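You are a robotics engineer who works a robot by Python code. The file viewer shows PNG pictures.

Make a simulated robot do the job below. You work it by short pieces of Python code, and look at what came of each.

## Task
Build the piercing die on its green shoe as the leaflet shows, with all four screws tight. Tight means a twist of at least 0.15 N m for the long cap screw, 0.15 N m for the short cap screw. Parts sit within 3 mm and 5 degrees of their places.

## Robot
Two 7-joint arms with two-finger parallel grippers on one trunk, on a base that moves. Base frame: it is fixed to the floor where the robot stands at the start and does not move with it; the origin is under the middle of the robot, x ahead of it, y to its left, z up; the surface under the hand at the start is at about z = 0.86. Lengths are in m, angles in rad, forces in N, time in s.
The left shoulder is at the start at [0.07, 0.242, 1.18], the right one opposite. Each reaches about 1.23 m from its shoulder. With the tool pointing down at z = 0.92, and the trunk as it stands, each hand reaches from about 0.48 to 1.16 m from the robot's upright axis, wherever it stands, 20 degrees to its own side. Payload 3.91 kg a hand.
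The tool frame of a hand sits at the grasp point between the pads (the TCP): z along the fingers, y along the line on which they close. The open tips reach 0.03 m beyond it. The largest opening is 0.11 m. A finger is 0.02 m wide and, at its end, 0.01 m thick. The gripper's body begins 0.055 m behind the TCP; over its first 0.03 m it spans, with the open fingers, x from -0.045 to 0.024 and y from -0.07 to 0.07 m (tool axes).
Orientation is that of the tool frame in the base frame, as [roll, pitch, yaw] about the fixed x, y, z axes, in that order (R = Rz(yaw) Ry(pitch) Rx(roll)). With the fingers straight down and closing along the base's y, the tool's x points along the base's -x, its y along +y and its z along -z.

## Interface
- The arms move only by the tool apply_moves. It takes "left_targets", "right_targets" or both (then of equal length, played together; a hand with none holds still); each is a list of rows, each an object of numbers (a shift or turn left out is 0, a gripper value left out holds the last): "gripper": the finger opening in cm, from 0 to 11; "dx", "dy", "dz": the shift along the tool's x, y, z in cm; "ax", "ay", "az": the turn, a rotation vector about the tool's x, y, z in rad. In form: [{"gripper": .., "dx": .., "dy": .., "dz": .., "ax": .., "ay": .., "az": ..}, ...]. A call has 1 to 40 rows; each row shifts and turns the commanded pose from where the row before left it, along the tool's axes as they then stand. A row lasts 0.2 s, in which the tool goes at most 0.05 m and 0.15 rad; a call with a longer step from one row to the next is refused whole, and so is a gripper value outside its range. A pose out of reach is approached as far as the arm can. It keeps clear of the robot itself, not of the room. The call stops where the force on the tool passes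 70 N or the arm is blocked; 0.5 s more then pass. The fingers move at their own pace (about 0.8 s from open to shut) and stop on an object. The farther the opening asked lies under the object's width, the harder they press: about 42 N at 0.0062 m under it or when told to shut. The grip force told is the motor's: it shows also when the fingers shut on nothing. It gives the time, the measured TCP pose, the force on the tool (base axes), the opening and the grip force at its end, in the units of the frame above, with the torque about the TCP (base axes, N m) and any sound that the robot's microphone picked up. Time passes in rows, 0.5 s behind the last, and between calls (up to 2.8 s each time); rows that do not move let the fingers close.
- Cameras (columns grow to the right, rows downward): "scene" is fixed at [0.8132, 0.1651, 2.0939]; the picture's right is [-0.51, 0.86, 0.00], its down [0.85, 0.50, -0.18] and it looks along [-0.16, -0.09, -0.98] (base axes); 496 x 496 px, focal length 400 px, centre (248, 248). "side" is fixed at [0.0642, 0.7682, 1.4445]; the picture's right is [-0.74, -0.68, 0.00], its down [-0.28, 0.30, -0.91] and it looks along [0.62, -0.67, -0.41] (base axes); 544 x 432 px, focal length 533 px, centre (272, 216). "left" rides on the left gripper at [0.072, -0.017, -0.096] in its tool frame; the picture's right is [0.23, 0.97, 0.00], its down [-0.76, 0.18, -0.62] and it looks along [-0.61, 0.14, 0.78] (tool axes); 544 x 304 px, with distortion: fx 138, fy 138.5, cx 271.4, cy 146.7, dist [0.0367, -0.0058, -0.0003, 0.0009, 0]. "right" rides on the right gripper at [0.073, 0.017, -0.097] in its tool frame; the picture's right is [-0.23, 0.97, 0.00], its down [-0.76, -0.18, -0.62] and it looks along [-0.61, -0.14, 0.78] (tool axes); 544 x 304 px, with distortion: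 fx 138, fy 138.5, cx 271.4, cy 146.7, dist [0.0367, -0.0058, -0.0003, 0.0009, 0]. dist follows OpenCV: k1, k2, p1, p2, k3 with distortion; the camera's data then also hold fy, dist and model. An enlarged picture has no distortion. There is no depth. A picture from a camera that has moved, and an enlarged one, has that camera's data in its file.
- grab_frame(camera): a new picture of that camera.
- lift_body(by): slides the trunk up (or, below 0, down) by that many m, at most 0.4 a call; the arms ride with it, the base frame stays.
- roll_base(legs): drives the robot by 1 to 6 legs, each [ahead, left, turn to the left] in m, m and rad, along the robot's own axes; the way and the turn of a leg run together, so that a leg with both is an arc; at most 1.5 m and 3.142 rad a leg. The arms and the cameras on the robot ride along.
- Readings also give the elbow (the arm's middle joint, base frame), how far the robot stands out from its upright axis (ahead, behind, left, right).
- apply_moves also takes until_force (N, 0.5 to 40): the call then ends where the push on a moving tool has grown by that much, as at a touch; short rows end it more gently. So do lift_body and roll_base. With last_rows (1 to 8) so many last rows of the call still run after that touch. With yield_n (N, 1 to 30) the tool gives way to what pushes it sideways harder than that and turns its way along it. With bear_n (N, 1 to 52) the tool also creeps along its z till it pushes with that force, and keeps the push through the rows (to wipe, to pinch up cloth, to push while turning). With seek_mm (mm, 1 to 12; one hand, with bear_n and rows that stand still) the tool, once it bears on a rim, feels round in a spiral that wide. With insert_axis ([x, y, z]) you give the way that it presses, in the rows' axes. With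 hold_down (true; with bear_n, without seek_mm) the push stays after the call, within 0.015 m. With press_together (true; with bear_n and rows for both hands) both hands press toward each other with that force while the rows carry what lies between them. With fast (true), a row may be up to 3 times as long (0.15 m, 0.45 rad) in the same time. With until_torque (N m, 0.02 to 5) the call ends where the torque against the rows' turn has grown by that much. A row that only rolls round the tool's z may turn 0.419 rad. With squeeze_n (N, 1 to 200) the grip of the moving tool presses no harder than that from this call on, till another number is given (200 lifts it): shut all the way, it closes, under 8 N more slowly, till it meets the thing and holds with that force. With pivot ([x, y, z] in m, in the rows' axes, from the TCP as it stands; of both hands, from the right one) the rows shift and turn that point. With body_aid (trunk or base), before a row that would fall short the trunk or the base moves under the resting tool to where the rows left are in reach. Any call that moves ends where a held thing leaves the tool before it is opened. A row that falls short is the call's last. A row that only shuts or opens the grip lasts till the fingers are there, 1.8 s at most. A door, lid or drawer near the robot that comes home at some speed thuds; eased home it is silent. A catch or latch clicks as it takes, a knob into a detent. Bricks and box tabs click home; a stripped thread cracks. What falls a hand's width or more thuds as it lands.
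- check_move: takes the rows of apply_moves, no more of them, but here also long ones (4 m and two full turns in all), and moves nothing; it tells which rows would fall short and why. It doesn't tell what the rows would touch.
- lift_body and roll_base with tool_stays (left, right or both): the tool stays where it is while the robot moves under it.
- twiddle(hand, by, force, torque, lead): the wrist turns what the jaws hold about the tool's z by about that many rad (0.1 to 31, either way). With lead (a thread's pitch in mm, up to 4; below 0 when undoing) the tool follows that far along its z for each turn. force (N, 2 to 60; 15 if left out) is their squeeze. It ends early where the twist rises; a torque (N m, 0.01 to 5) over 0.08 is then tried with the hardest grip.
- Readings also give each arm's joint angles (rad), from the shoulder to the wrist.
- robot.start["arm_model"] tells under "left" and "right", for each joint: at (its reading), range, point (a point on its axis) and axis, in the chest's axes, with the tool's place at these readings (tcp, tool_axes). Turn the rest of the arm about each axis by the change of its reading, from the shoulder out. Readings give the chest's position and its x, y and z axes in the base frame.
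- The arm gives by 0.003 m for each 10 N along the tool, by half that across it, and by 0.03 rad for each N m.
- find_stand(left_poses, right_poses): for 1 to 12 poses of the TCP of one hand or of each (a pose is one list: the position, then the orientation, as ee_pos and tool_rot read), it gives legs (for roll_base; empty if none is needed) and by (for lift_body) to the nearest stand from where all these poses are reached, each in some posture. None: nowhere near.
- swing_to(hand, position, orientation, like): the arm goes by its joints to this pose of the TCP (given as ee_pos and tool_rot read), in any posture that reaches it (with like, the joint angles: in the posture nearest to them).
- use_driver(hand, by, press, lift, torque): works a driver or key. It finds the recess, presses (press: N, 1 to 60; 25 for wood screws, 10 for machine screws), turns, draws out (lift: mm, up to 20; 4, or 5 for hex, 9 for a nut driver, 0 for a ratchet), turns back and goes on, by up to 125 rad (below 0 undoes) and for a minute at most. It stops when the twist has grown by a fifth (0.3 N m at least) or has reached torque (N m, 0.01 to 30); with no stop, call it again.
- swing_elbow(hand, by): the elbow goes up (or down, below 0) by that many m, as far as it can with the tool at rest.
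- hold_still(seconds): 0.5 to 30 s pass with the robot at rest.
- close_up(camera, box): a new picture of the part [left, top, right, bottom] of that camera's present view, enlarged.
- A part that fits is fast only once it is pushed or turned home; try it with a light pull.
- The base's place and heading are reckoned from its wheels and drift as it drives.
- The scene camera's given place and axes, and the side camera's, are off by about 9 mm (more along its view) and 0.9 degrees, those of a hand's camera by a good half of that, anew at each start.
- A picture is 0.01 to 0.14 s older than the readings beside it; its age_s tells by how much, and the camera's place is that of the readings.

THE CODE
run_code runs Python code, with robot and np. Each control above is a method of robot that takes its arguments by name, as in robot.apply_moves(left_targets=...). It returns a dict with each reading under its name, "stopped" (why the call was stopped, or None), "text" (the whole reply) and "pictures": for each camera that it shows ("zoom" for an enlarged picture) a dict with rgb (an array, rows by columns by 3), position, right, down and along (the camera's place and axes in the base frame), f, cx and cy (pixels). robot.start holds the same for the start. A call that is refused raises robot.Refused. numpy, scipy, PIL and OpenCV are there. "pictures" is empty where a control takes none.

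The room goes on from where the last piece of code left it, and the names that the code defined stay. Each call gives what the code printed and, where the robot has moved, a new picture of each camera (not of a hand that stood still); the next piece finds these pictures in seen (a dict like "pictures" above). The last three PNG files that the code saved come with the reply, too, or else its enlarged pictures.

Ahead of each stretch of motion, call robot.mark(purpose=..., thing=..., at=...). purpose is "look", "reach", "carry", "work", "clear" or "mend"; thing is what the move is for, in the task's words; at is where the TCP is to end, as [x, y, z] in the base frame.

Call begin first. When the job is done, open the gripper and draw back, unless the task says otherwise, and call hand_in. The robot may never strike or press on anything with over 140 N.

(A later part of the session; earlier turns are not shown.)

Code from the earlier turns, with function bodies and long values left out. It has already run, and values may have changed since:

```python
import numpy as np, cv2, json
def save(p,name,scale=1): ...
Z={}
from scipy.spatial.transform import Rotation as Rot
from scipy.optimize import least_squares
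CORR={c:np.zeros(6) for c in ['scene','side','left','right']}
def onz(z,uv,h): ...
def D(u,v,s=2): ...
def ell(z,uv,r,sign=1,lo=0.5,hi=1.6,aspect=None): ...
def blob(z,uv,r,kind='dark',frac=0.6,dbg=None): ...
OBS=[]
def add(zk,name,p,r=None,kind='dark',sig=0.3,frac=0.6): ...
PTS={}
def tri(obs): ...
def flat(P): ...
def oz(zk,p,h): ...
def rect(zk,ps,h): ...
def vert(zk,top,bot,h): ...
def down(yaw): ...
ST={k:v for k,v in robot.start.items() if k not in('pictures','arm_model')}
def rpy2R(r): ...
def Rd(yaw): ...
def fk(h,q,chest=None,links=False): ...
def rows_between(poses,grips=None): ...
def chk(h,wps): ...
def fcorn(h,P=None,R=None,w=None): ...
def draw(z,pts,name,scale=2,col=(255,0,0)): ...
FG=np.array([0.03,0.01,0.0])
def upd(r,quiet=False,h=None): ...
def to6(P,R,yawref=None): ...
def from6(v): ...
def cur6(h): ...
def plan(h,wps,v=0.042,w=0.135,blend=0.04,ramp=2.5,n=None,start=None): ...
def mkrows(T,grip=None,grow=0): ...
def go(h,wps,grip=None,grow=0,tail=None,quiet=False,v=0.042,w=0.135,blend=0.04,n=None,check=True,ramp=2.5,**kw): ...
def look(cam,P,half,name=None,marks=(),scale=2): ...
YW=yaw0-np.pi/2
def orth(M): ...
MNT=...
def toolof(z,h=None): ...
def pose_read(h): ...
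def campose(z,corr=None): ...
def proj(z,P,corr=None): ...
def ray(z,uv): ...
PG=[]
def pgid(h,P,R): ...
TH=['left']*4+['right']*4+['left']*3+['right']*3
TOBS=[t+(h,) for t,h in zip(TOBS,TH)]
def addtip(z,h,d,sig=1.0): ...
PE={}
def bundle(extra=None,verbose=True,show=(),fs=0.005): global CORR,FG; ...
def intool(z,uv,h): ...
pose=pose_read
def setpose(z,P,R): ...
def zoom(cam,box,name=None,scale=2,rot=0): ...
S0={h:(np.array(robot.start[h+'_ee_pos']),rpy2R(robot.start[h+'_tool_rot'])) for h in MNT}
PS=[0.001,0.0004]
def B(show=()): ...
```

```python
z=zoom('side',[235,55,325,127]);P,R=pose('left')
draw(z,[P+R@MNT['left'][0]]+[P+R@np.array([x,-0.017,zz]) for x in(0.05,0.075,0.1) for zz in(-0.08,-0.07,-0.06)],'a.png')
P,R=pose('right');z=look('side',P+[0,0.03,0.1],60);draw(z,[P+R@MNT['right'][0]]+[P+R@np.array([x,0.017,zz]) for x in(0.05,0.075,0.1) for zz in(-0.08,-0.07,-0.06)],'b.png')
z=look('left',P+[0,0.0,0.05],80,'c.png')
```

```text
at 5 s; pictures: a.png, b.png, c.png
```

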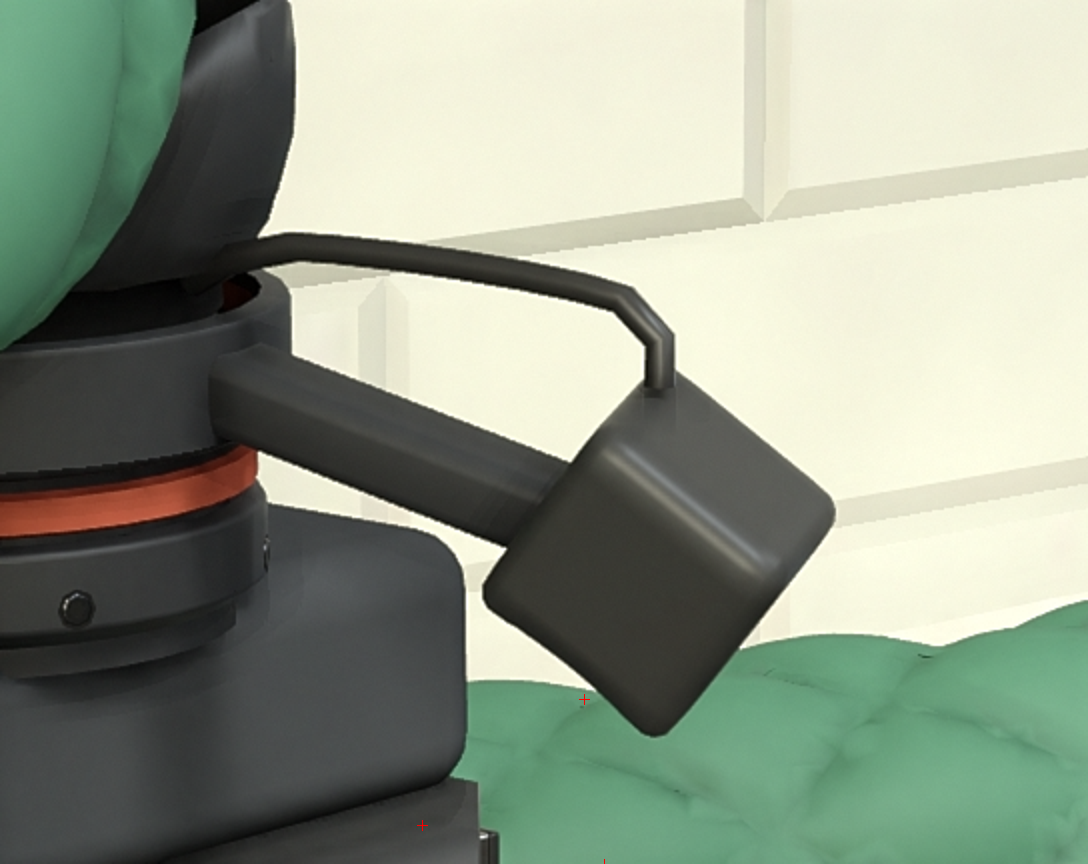

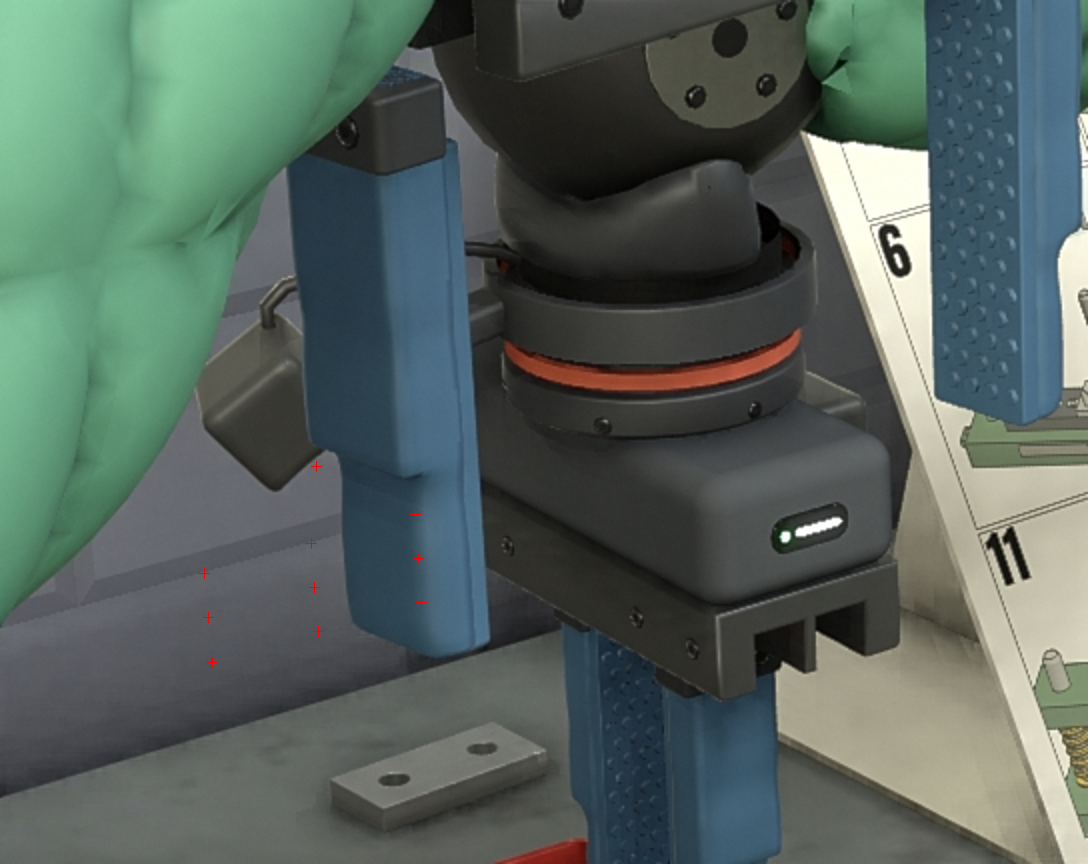

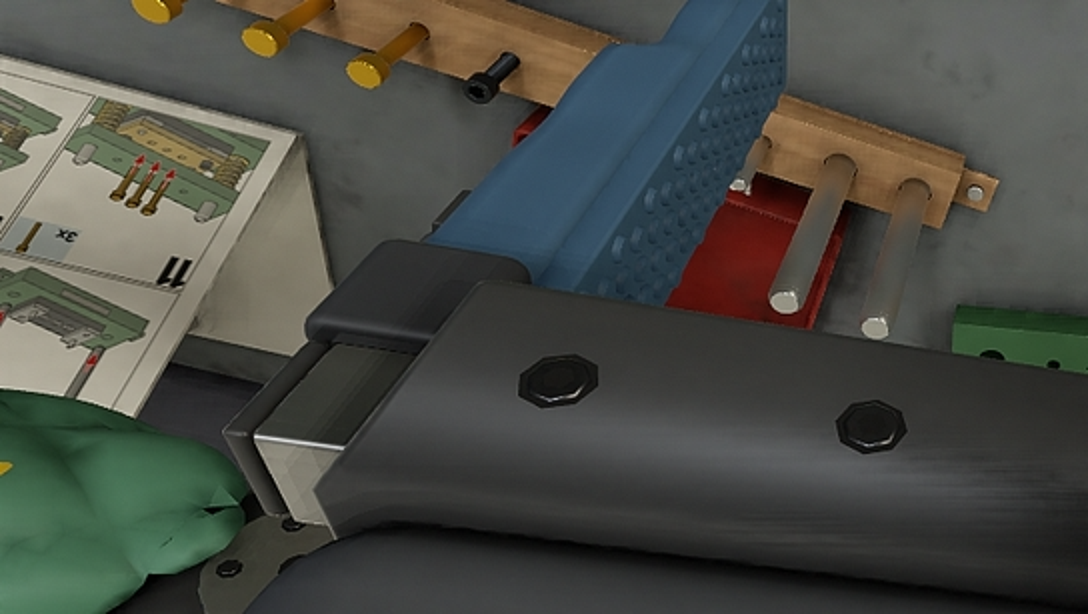

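```python
r=go('right',[[0.7888,0.1157,0.955,YW],[0.7888,0.1157,0.935,YW]],v=0.02,blend=0.008)
P,R=pose('right');e=R.T@(np.array([0.7888,0.1157,0.935])-P);print(e)
if np.abs(e[:2]).max()<0.0008:
    upd(robot.apply_moves(right_targets=[dict(gripper=0)]),h='right')
z=look('right',P+[0,0,-0.04],50,'a.png',[PTS['dw1']])
z=look('side',P+[0,0,-0.04],45,'b.png',[PTS['dw1']])
```

```text
t: 6.3 | right_ee_pos: [0.7893, 0.1146, 0.9335] | right_tool_rot: [-3.141, -0.002, 1.402] | right_contact_force: [0.0, 1.2, 0.1] | right_moment: [0.03, 0.01, -0.02] | right_gripper_width: 0.0236 | right_grip_force: 0.1 | right joints allow a turn about the tool's z of: [3.142, -2.793]
  rows 4 err [ 0.5 -1.1 -1.5 -0.  -0.6  2. ]
[ 0.001  -0.0007 -0.0015]
at 6 s; pictures: scene, right, side, a.png, b.png
```

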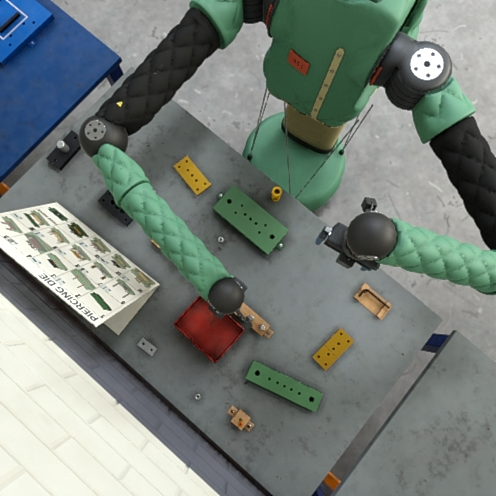

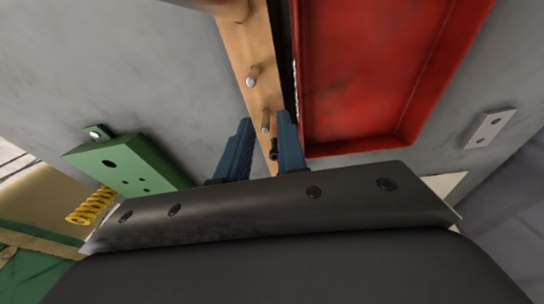

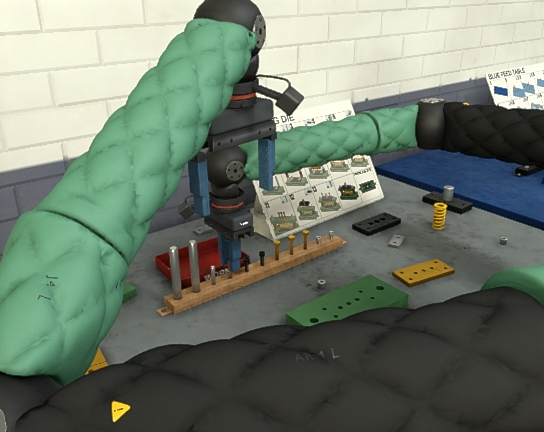

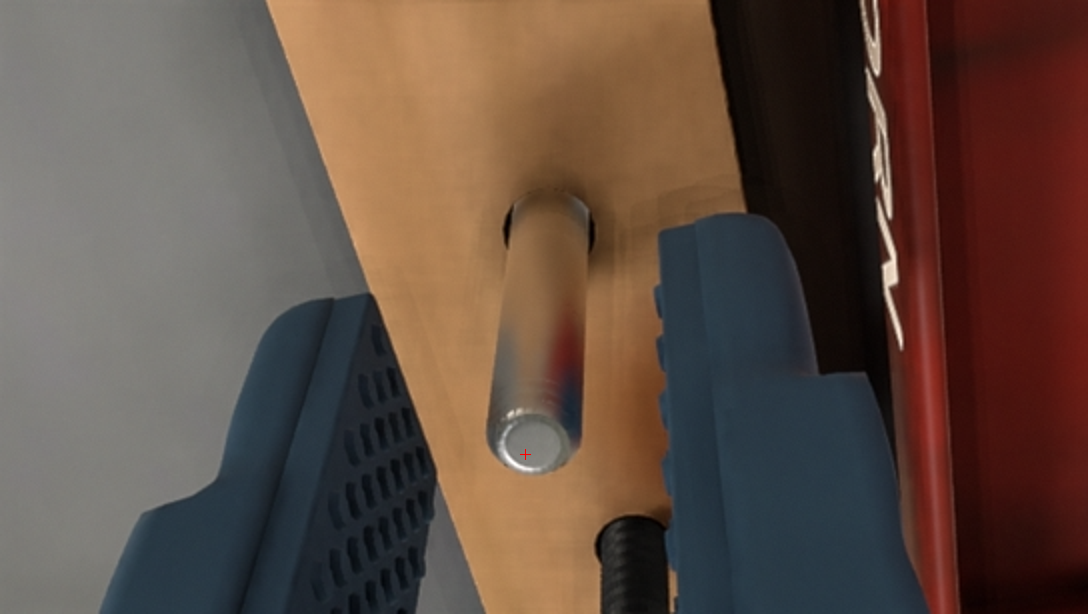

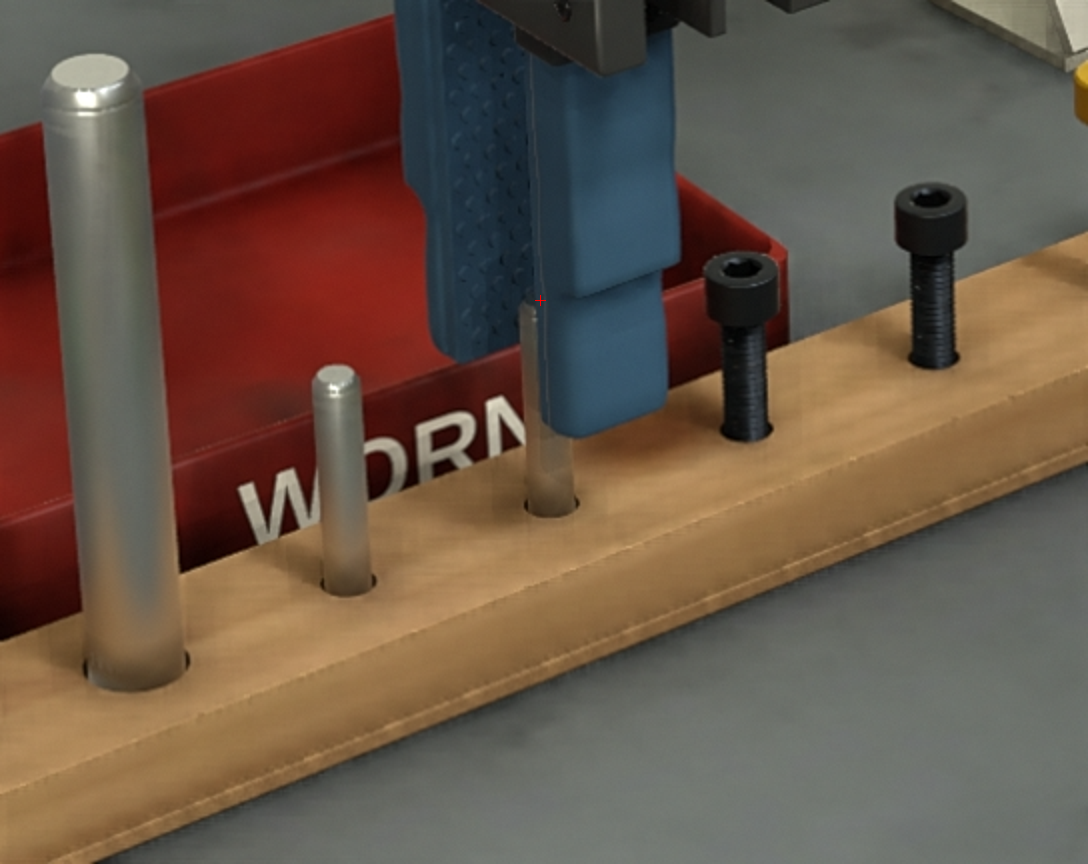

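```python
z=look('right',P+[0,0,-0.04],50)
e=intool(z,D(533,447),0.9193);print(e,intool(z,D(549,232),0.8787))
r=upd(robot.apply_moves(right_targets=[dict(dx=e[0]*100,dy=e[1]*100),dict(gripper=0)]),h='right')
P2,R2=pose('right');print(R.T@(P2-P))
z=look('right',P+[0,0,-0.04],50,'a.png',[PTS['dw1']])
```

```text
[0.0013 0.0001 0.0142] [0.0009 0.     0.0548]
t: 7.0 | right_ee_pos: [0.79, 0.117, 0.9337] | right_tool_rot: [-3.141, 0.0, 1.402] | right_contact_force: [1.0, 0.5, 1.2] | right_moment: [0.05, -0.03, 0.01] | right_gripper_width: 0.0065 | right_grip_force: 42.3 | right joints allow a turn about the tool's z of: [3.142, -2.793]
[ 0.0025  0.0003 -0.0002]
at 7 s; pictures: scene, right, side, a.png
```

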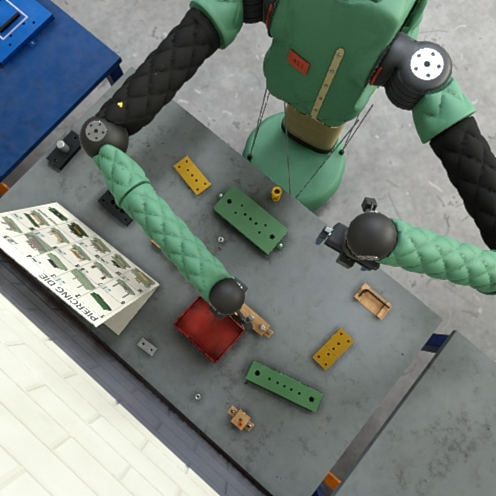

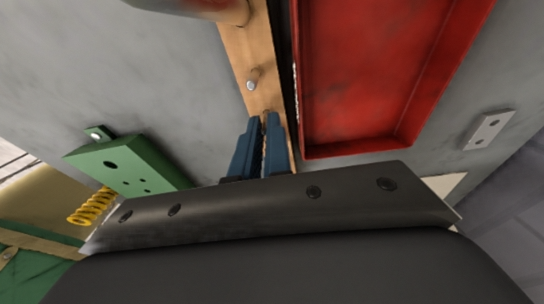

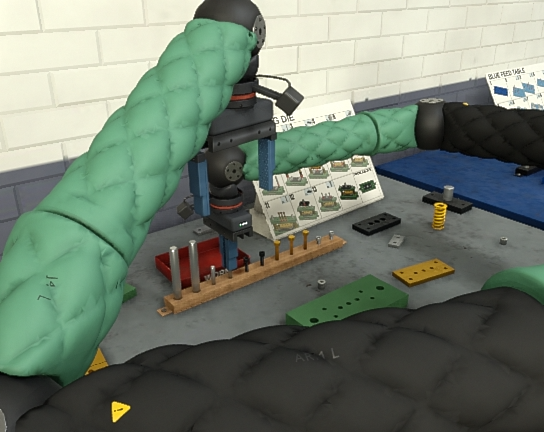

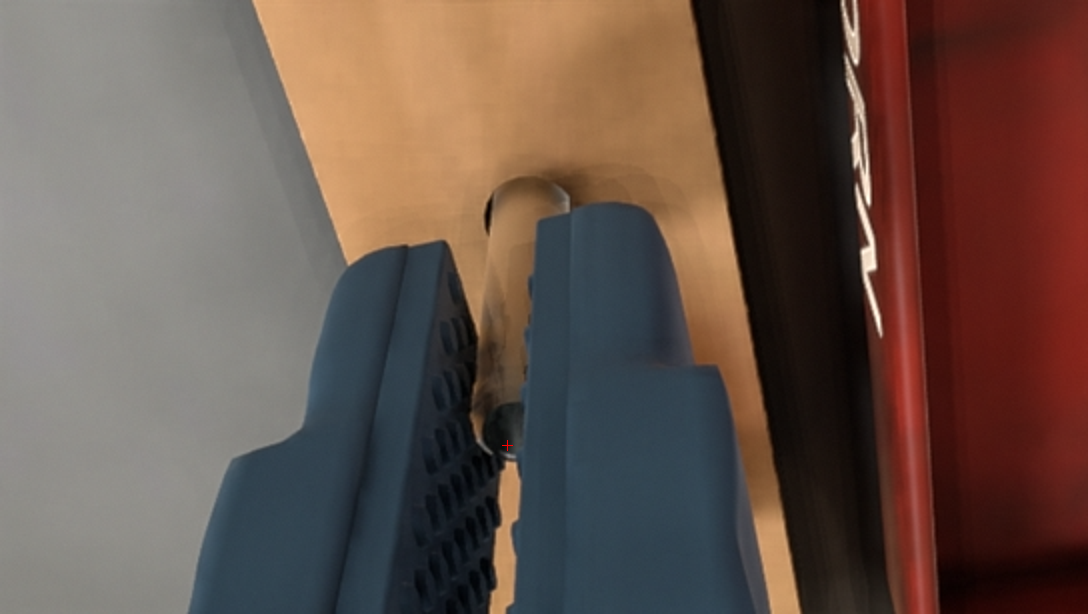

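```python
def tcp_for(target,off,yaw): return np.array(target)-Rd(yaw)@np.array(off)
P,R=pose('right');t=tcp_for(PTS['hLf'],[-0.0015,0,0.070],YW)
robot.mark(purpose='carry',thing='first dowel',at=[t[0],t[1],0.94])
go('right',[[P[0],P[1],1.0,YW],[t[0],t[1],1.0,YW],[t[0],t[1],0.968,YW]],blend=0.03,v=0.036)
P,R=pose('right');tip=P+R@np.array([-0.0015,0,0.070])
Z['a1']=look('right',tip,70,'a.png',[tip]+[PTS[k] for k in ['hLf','hLn','c3','PL','c2']])
Z['a2']=look('left',tip,45,'b.png',[tip]+[PTS[k] for k in ['hLf','hLn','c3','PL','c2']])
Z['a3']=look('side',tip,45,'c.png',[tip]+[PTS[k] for k in ['hLf','hLn','c3','PL','c2']])
```

```text
t: 9.8 | right_ee_pos: [0.5637, 0.0904, 0.9673] | right_tool_rot: [3.14, 0.001, 1.402] | right_contact_force: [0.3, -0.1, -0.3] | right_moment: [-0.01, 0.02, -0.02] | right_gripper_width: 0.0065 | right_grip_force: 41.8 | right joints allow a turn about the tool's z of: [2.793, -3.142]
  rows 11 err [-3.2  0.9 -0.7 -0.   1.6 -1. ]
at 10 s; pictures: scene, right, side, a.png, b.png, c.png
```

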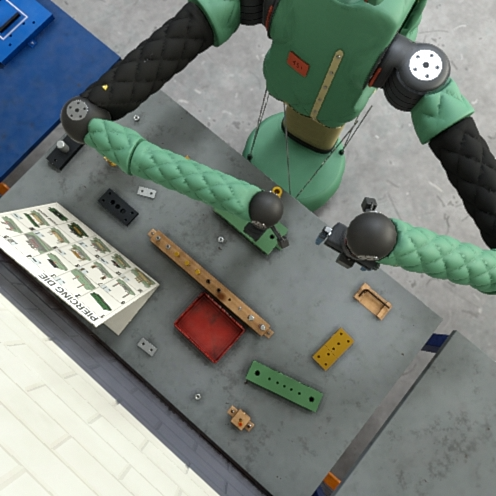

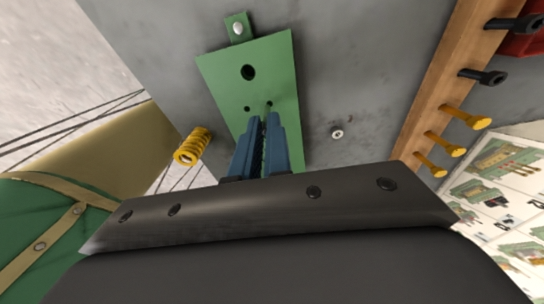

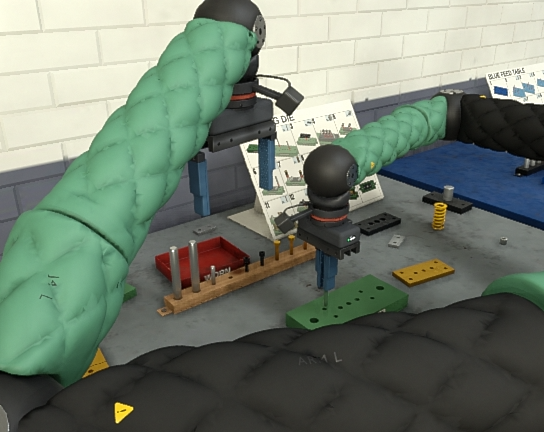

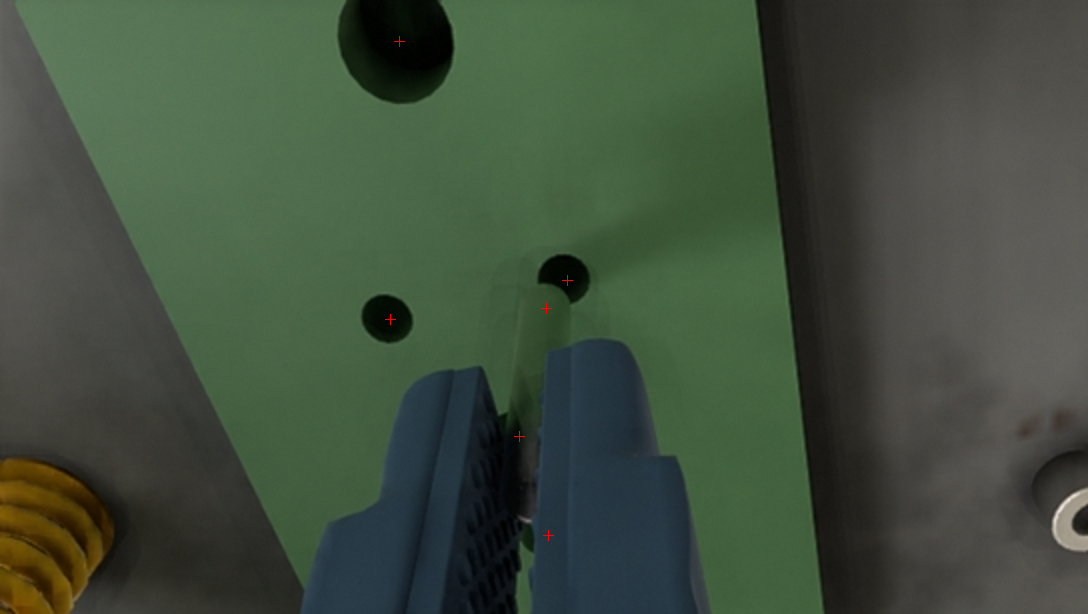

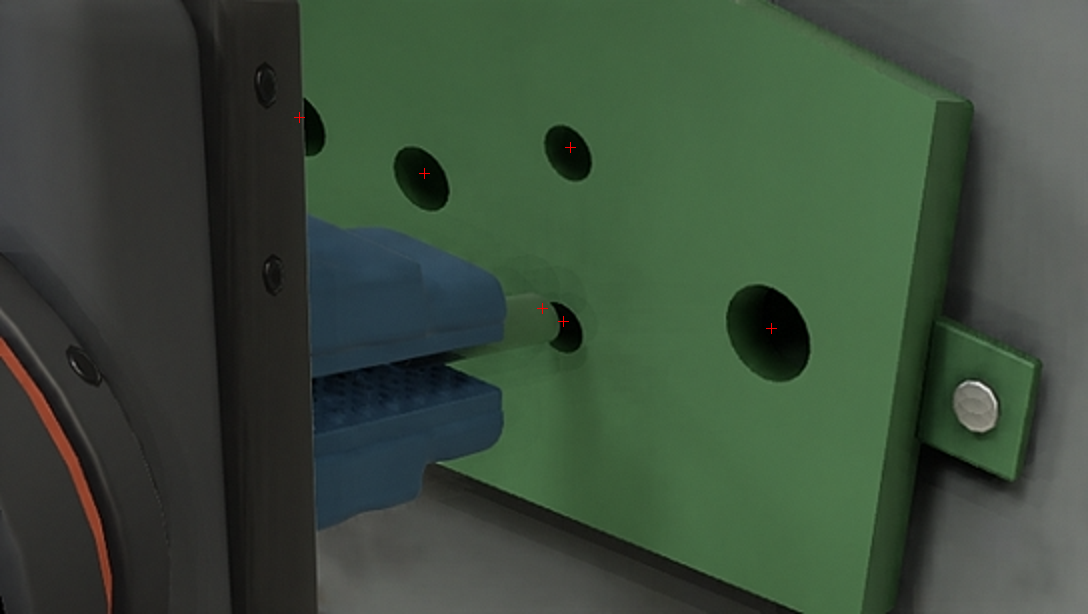

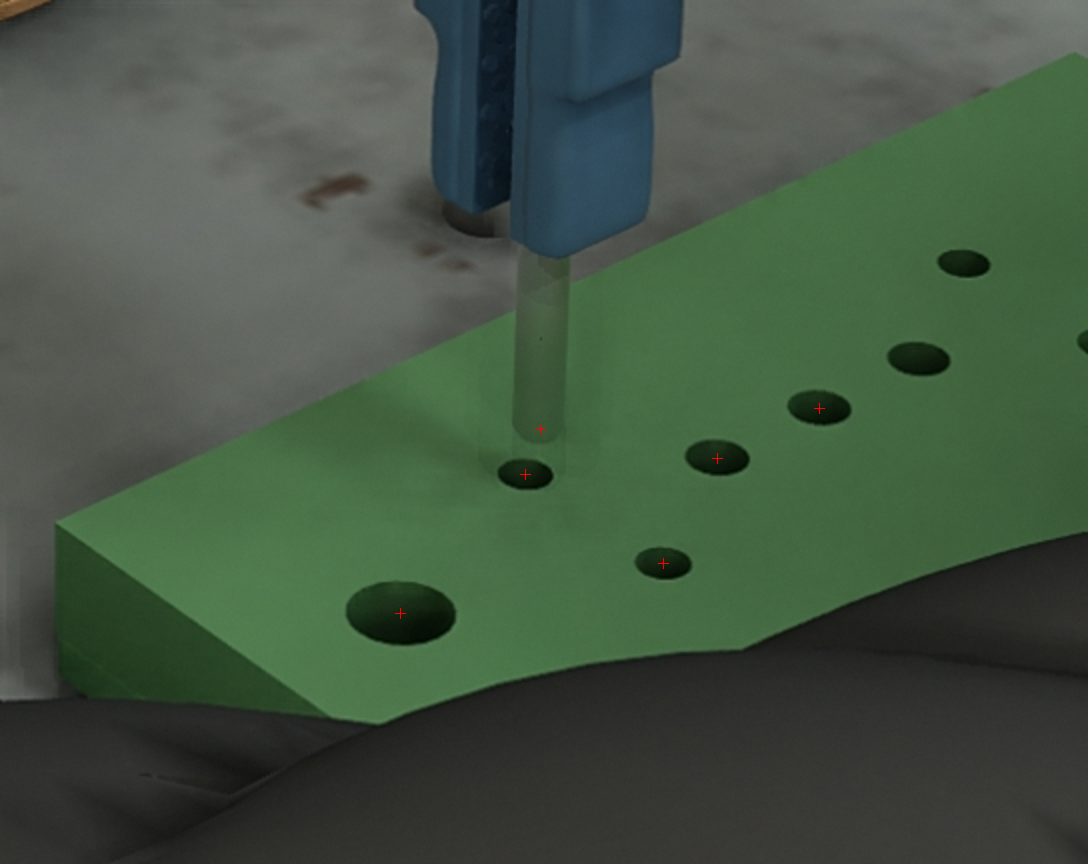

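```python
print(ST['chest position'],ST['chest axes'])
Z['a1b']=look('right',PTS['hLf']+[0,0.015,0],90)
z=Z['a1b']
for nm in ['PL','hLn']:
    u=proj(z,PTS[nm]);c,ax,an=blob(z,u,{'PL':24,'hLn':10}[nm]);print(nm,c-u,onz(z,c,PTS[nm][2])-PTS[nm]);OBS.append((z,nm,c,0.4))
hole=PTS['hLf']+np.array([-0.0003,0.0,0])
OFF=np.array([-0.0015,-0.0002,0.070])
t=tcp_for(hole,OFF,YW)
go('right',[[t[0],t[1],0.961,YW]],tail=[{}],v=0.005)
P,R=pose('right');print('tip-hole',P+R@OFF-hole)
```

```text
[0.011, 0.0033, 1.1769] [[1.0, -0.0001, -0.0091], [0.0, 1.0, -0.0027], [0.0091, 0.0027, 1.0]]
PL [-1.4128 -0.8069] [-0.0003  0.0004  0.    ]
hLn [-1.3638 -0.4225] [-0.0004  0.0004  0.    ]
t: 10.4 | right_ee_pos: [0.5682, 0.0902, 0.9618] | right_tool_rot: [3.14, 0.001, 1.402] | right_contact_force: [0.0, -0.4, 0.0] | right_moment: [-0.03, 0.02, 0.02] | right_gripper_width: 0.0065 | right_grip_force: 42.3 | right joints allow a turn about the tool's z of: [2.793, -3.142]
  rows 3 err [ 1.4  0.7  0.8 -0.   1.6 -1. ]
tip-hole [0.0015 0.0006 0.0043]
at 10 s; pictures: scene, right, side, 101_zoom.png
```

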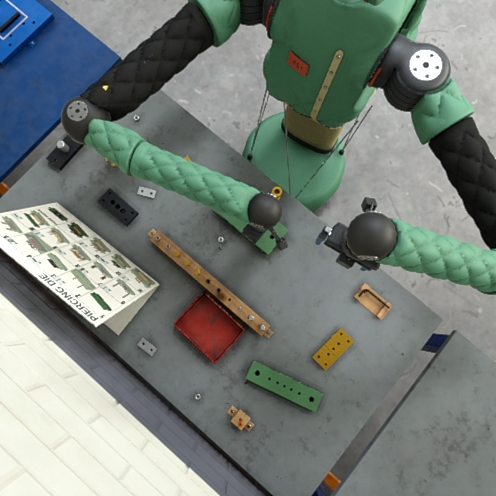

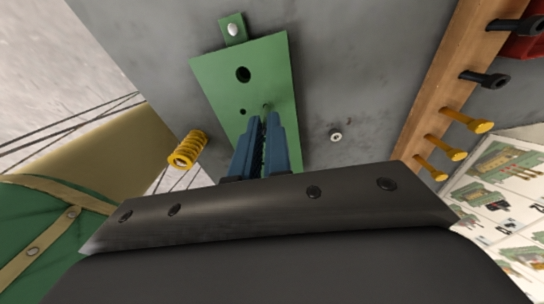

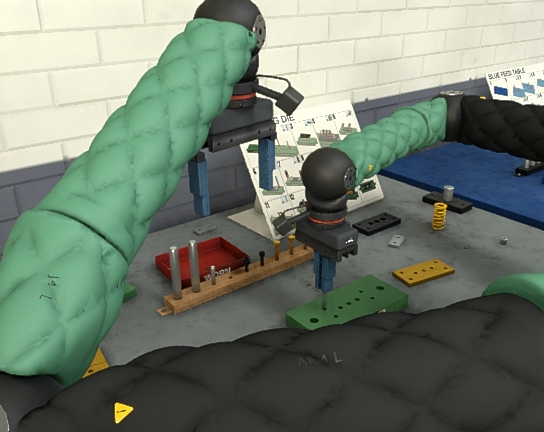

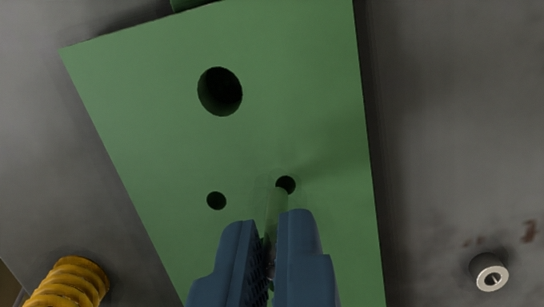

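```python
z=look('right',PTS['hLf']+[0,0.015,0],90,'a.png')
for nm in ['PL','hLn']:
    u=proj(z,PTS[nm]);c,ax,an=blob(z,u,{'PL':24,'hLn':10}[nm]);print(nm,c-u,onz(z,c,PTS[nm][2])-PTS[nm])
zz=robot.grab_frame(camera='right')['pictures']['right'];print(toolof(zz,'right')[0],pose('right')[0])
tip=P+R@OFF
look('left',tip,45,'b.png',[tip]+[PTS[k] for k in ['hLf','hLn','c3','PL','c2']])
look('side',tip,45,'c.png',[tip]+[PTS[k] for k in ['hLf','hLn','c3','PL','c2']]);
```

```text
PL [-2.1907 -2.0992] [-0.0004  0.0009  0.    ]
hLn [-1.931  -0.9692] [-0.0005  0.0007  0.    ]
[0.5689 0.0916 0.963 ] [0.5682 0.0902 0.9618]
at 10 s; pictures: a.png, b.png, c.png
```

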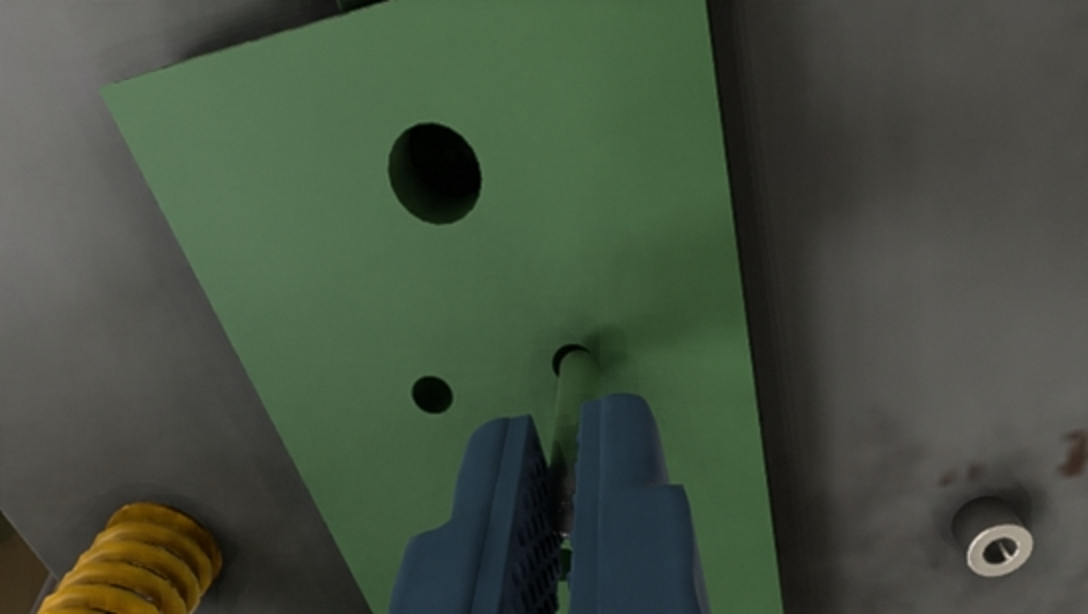

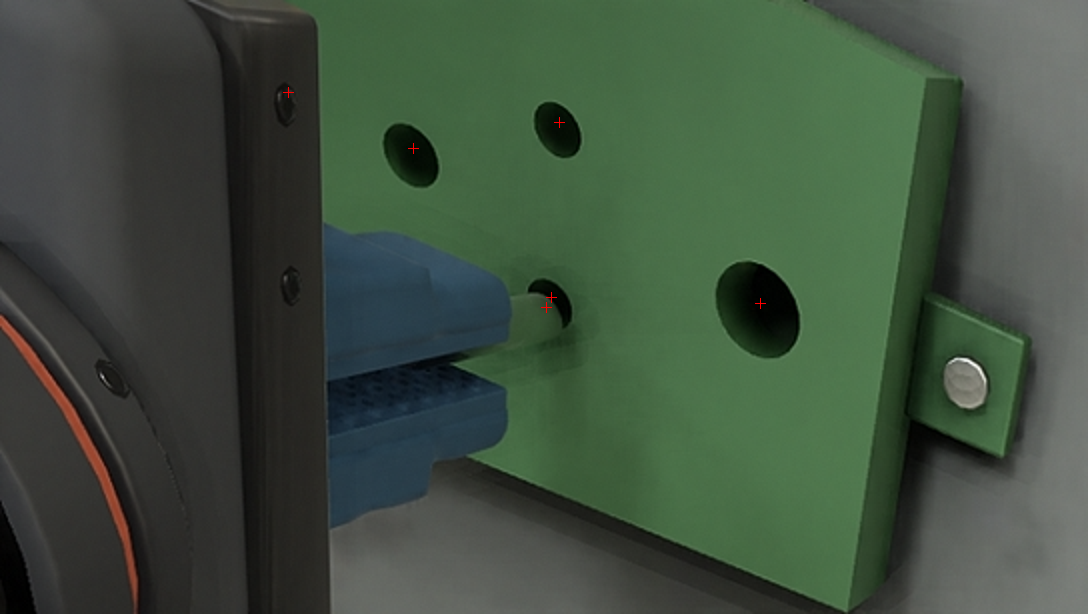

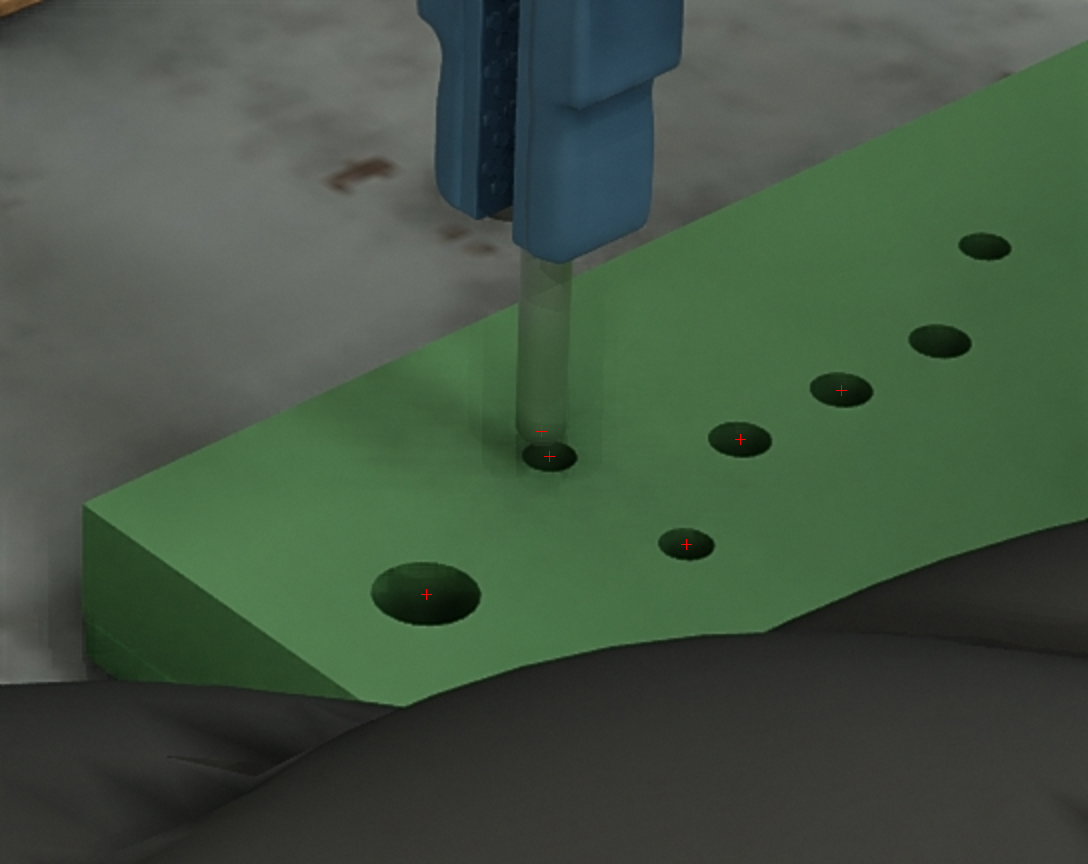

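```python
def wrow(h,d,**kw):
    P,R=pose(h);e=R.T@np.array(d)*100;return dict(dx=float(e[0]),dy=float(e[1]),dz=float(e[2]),**kw)
def mv(h,rows,quiet=False,**kw): return upd(robot.apply_moves(**{h+'_targets':rows},**kw),quiet,h)
rows=[wrow('right',[-0.0013,-0.0002,-0.001])]+[wrow('right',[0,0,-0.003])]*2+[wrow('right',[0,0,-0.005])]*4
r=mv('right',rows,until_force=12)
P,R=pose('right');print('tip-hole',P+R@OFF-hole)
look('side',PTS['hLf']+[0,0,0.015],45,'c.png');
```

```text
t: 12.1 | right_ee_pos: [0.5669, 0.0894, 0.9377] | right_tool_rot: [-3.139, 0.0, 1.402] | right_contact_force: [-0.7, -1.8, 8.1] | right_moment: [-0.1, 0.05, 0.02] | right_gripper_width: 0.0065 | right_grip_force: 41.9 | right joints allow a turn about the tool's z of: [2.793, -3.142]
tip-hole [-0.     -0.     -0.0198]
at 12 s; pictures: scene, right, side, c.png
```

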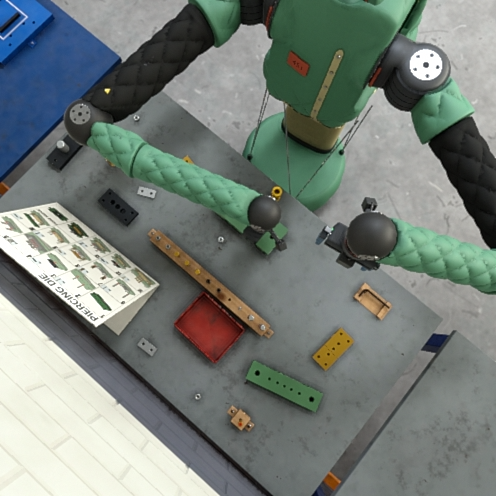

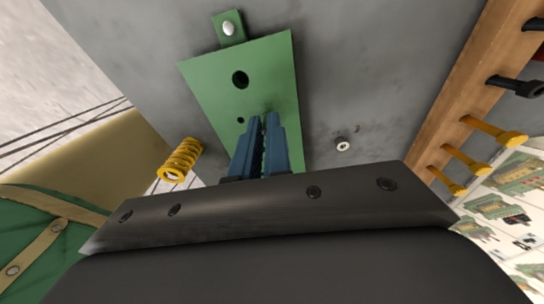

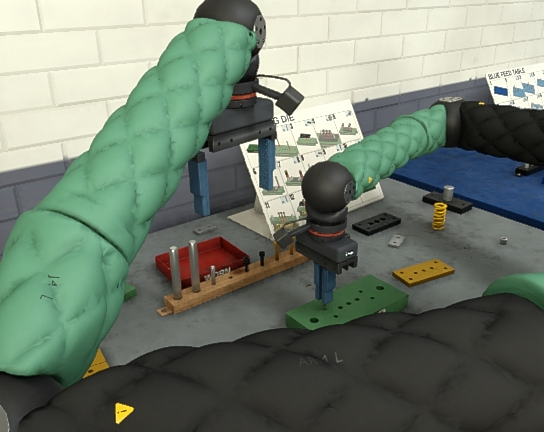

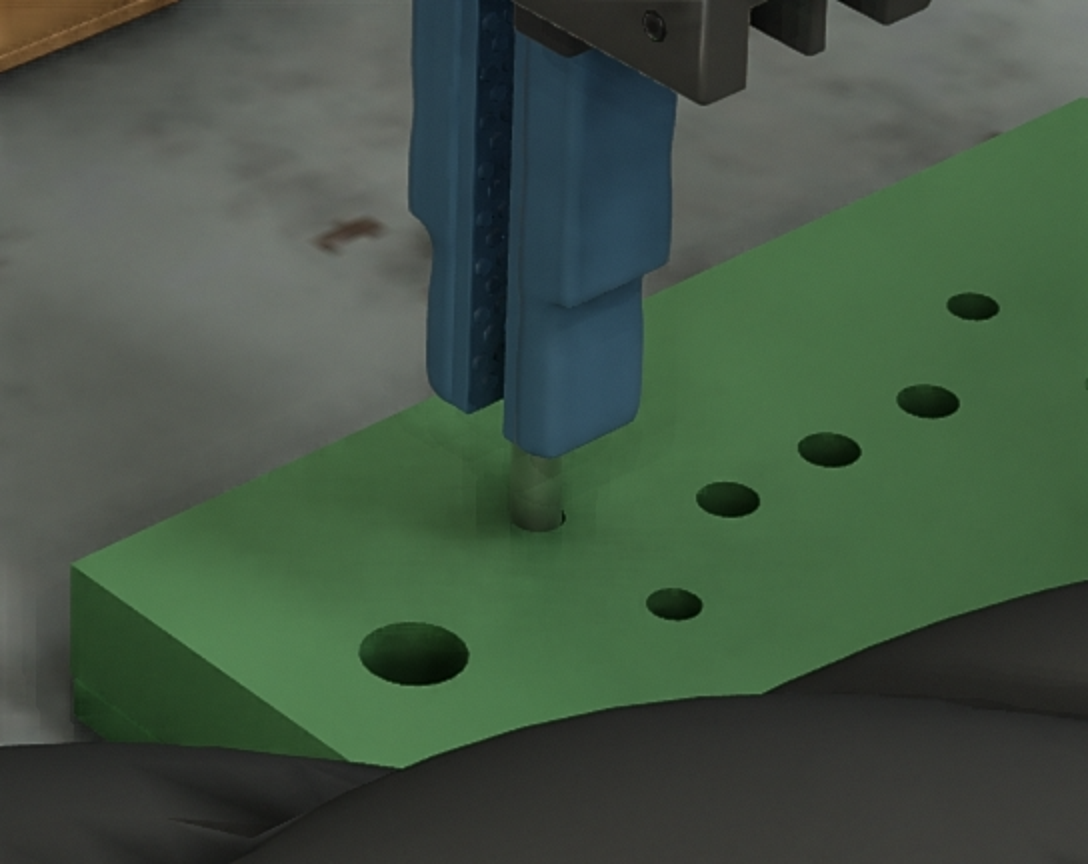

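```python
robot.mark(purpose='work',thing='first dowel',at=[0.567,0.089,0.937])
r=mv('right',[dict(dz=0.2),dict(dz=0.2)])
P,R=pose('right');print('tip-hole',P+R@OFF-hole)
```

```text
t: 12.7 | right_ee_pos: [0.5669, 0.0894, 0.9377] | right_tool_rot: [-3.141, 0.0, 1.402] | right_contact_force: [-2.7, 0.5, 17.5] | right_moment: [0.0, 0.14, 0.0] | right_gripper_width: 0.0065 | right_grip_force: 41.7 | right joints allow a turn about the tool's z of: [2.793, -3.142]
tip-hole [ 0.0001 -0.0001 -0.0198]
at 13 s; pictures: scene, side
```

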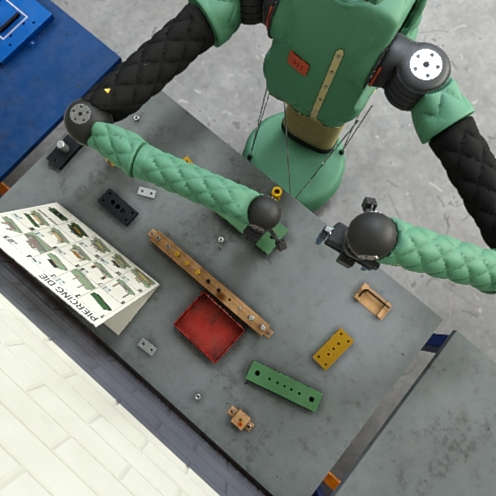

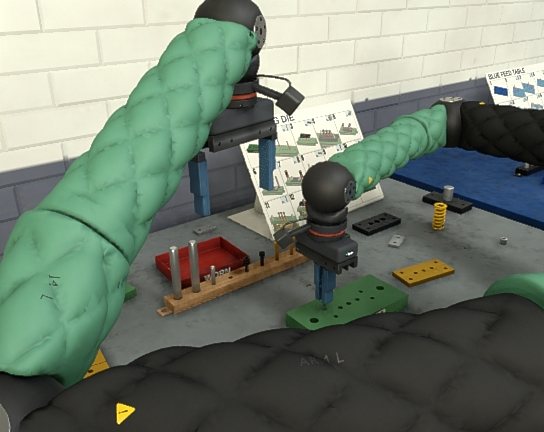

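```python
def fz(h): 
    return ST.get(h+'_contact_force')[2]
def release(h,thing,opening,relieve=None):
    P,R=pose(h);robot.mark(purpose='clear',thing=thing,at=[float(x) for x in P])
    d=max(0,fz(h))*0.034 if relieve is None else relieve
    return mv(h,[dict(dz=-d),dict(gripper=opening)],quiet=True)
release('right','first dowel',2.4);print(ST['right_ee_pos'],ST['right_gripper_width'],ST['right_contact_force'])
P,R=pose('right');p=PTS['dw2']
robot.mark(purpose='reach',thing='second dowel',at=[p[0],p[1],0.935])
go('right',[[P[0],P[1],0.995,YW],[p[0],p[1],0.995,YW],[p[0],p[1],0.948,YW]],blend=0.03,v=0.036)
z=look('right',p,50,'a.png',[p])
look('side',PTS['hLf']+[0,0,0.015],45,'c.png',[PTS['hLf']+[0,0,0.036]]);
```

```text
[0.5669, 0.0903, 0.9363] 0.0245 [-0.4, -0.2, 0.5]
t: 16.2 | right_ee_pos: [0.7961, 0.1537, 0.9487] | right_tool_rot: [-3.138, 0.002, 1.402] | right_contact_force: [0.0, -0.3, -0.6] | right_moment: [0.01, 0.0, 0.01] | right_gripper_width: 0.0245 | right_grip_force: 0.1 | right joints allow a turn about the tool's z of: [3.142, -2.793]
  rows 11 err [ 0.3 -2.   0.7 -0.  -3.6 -2. ]
at 16 s; pictures: scene, right, side, a.png, c.png
```

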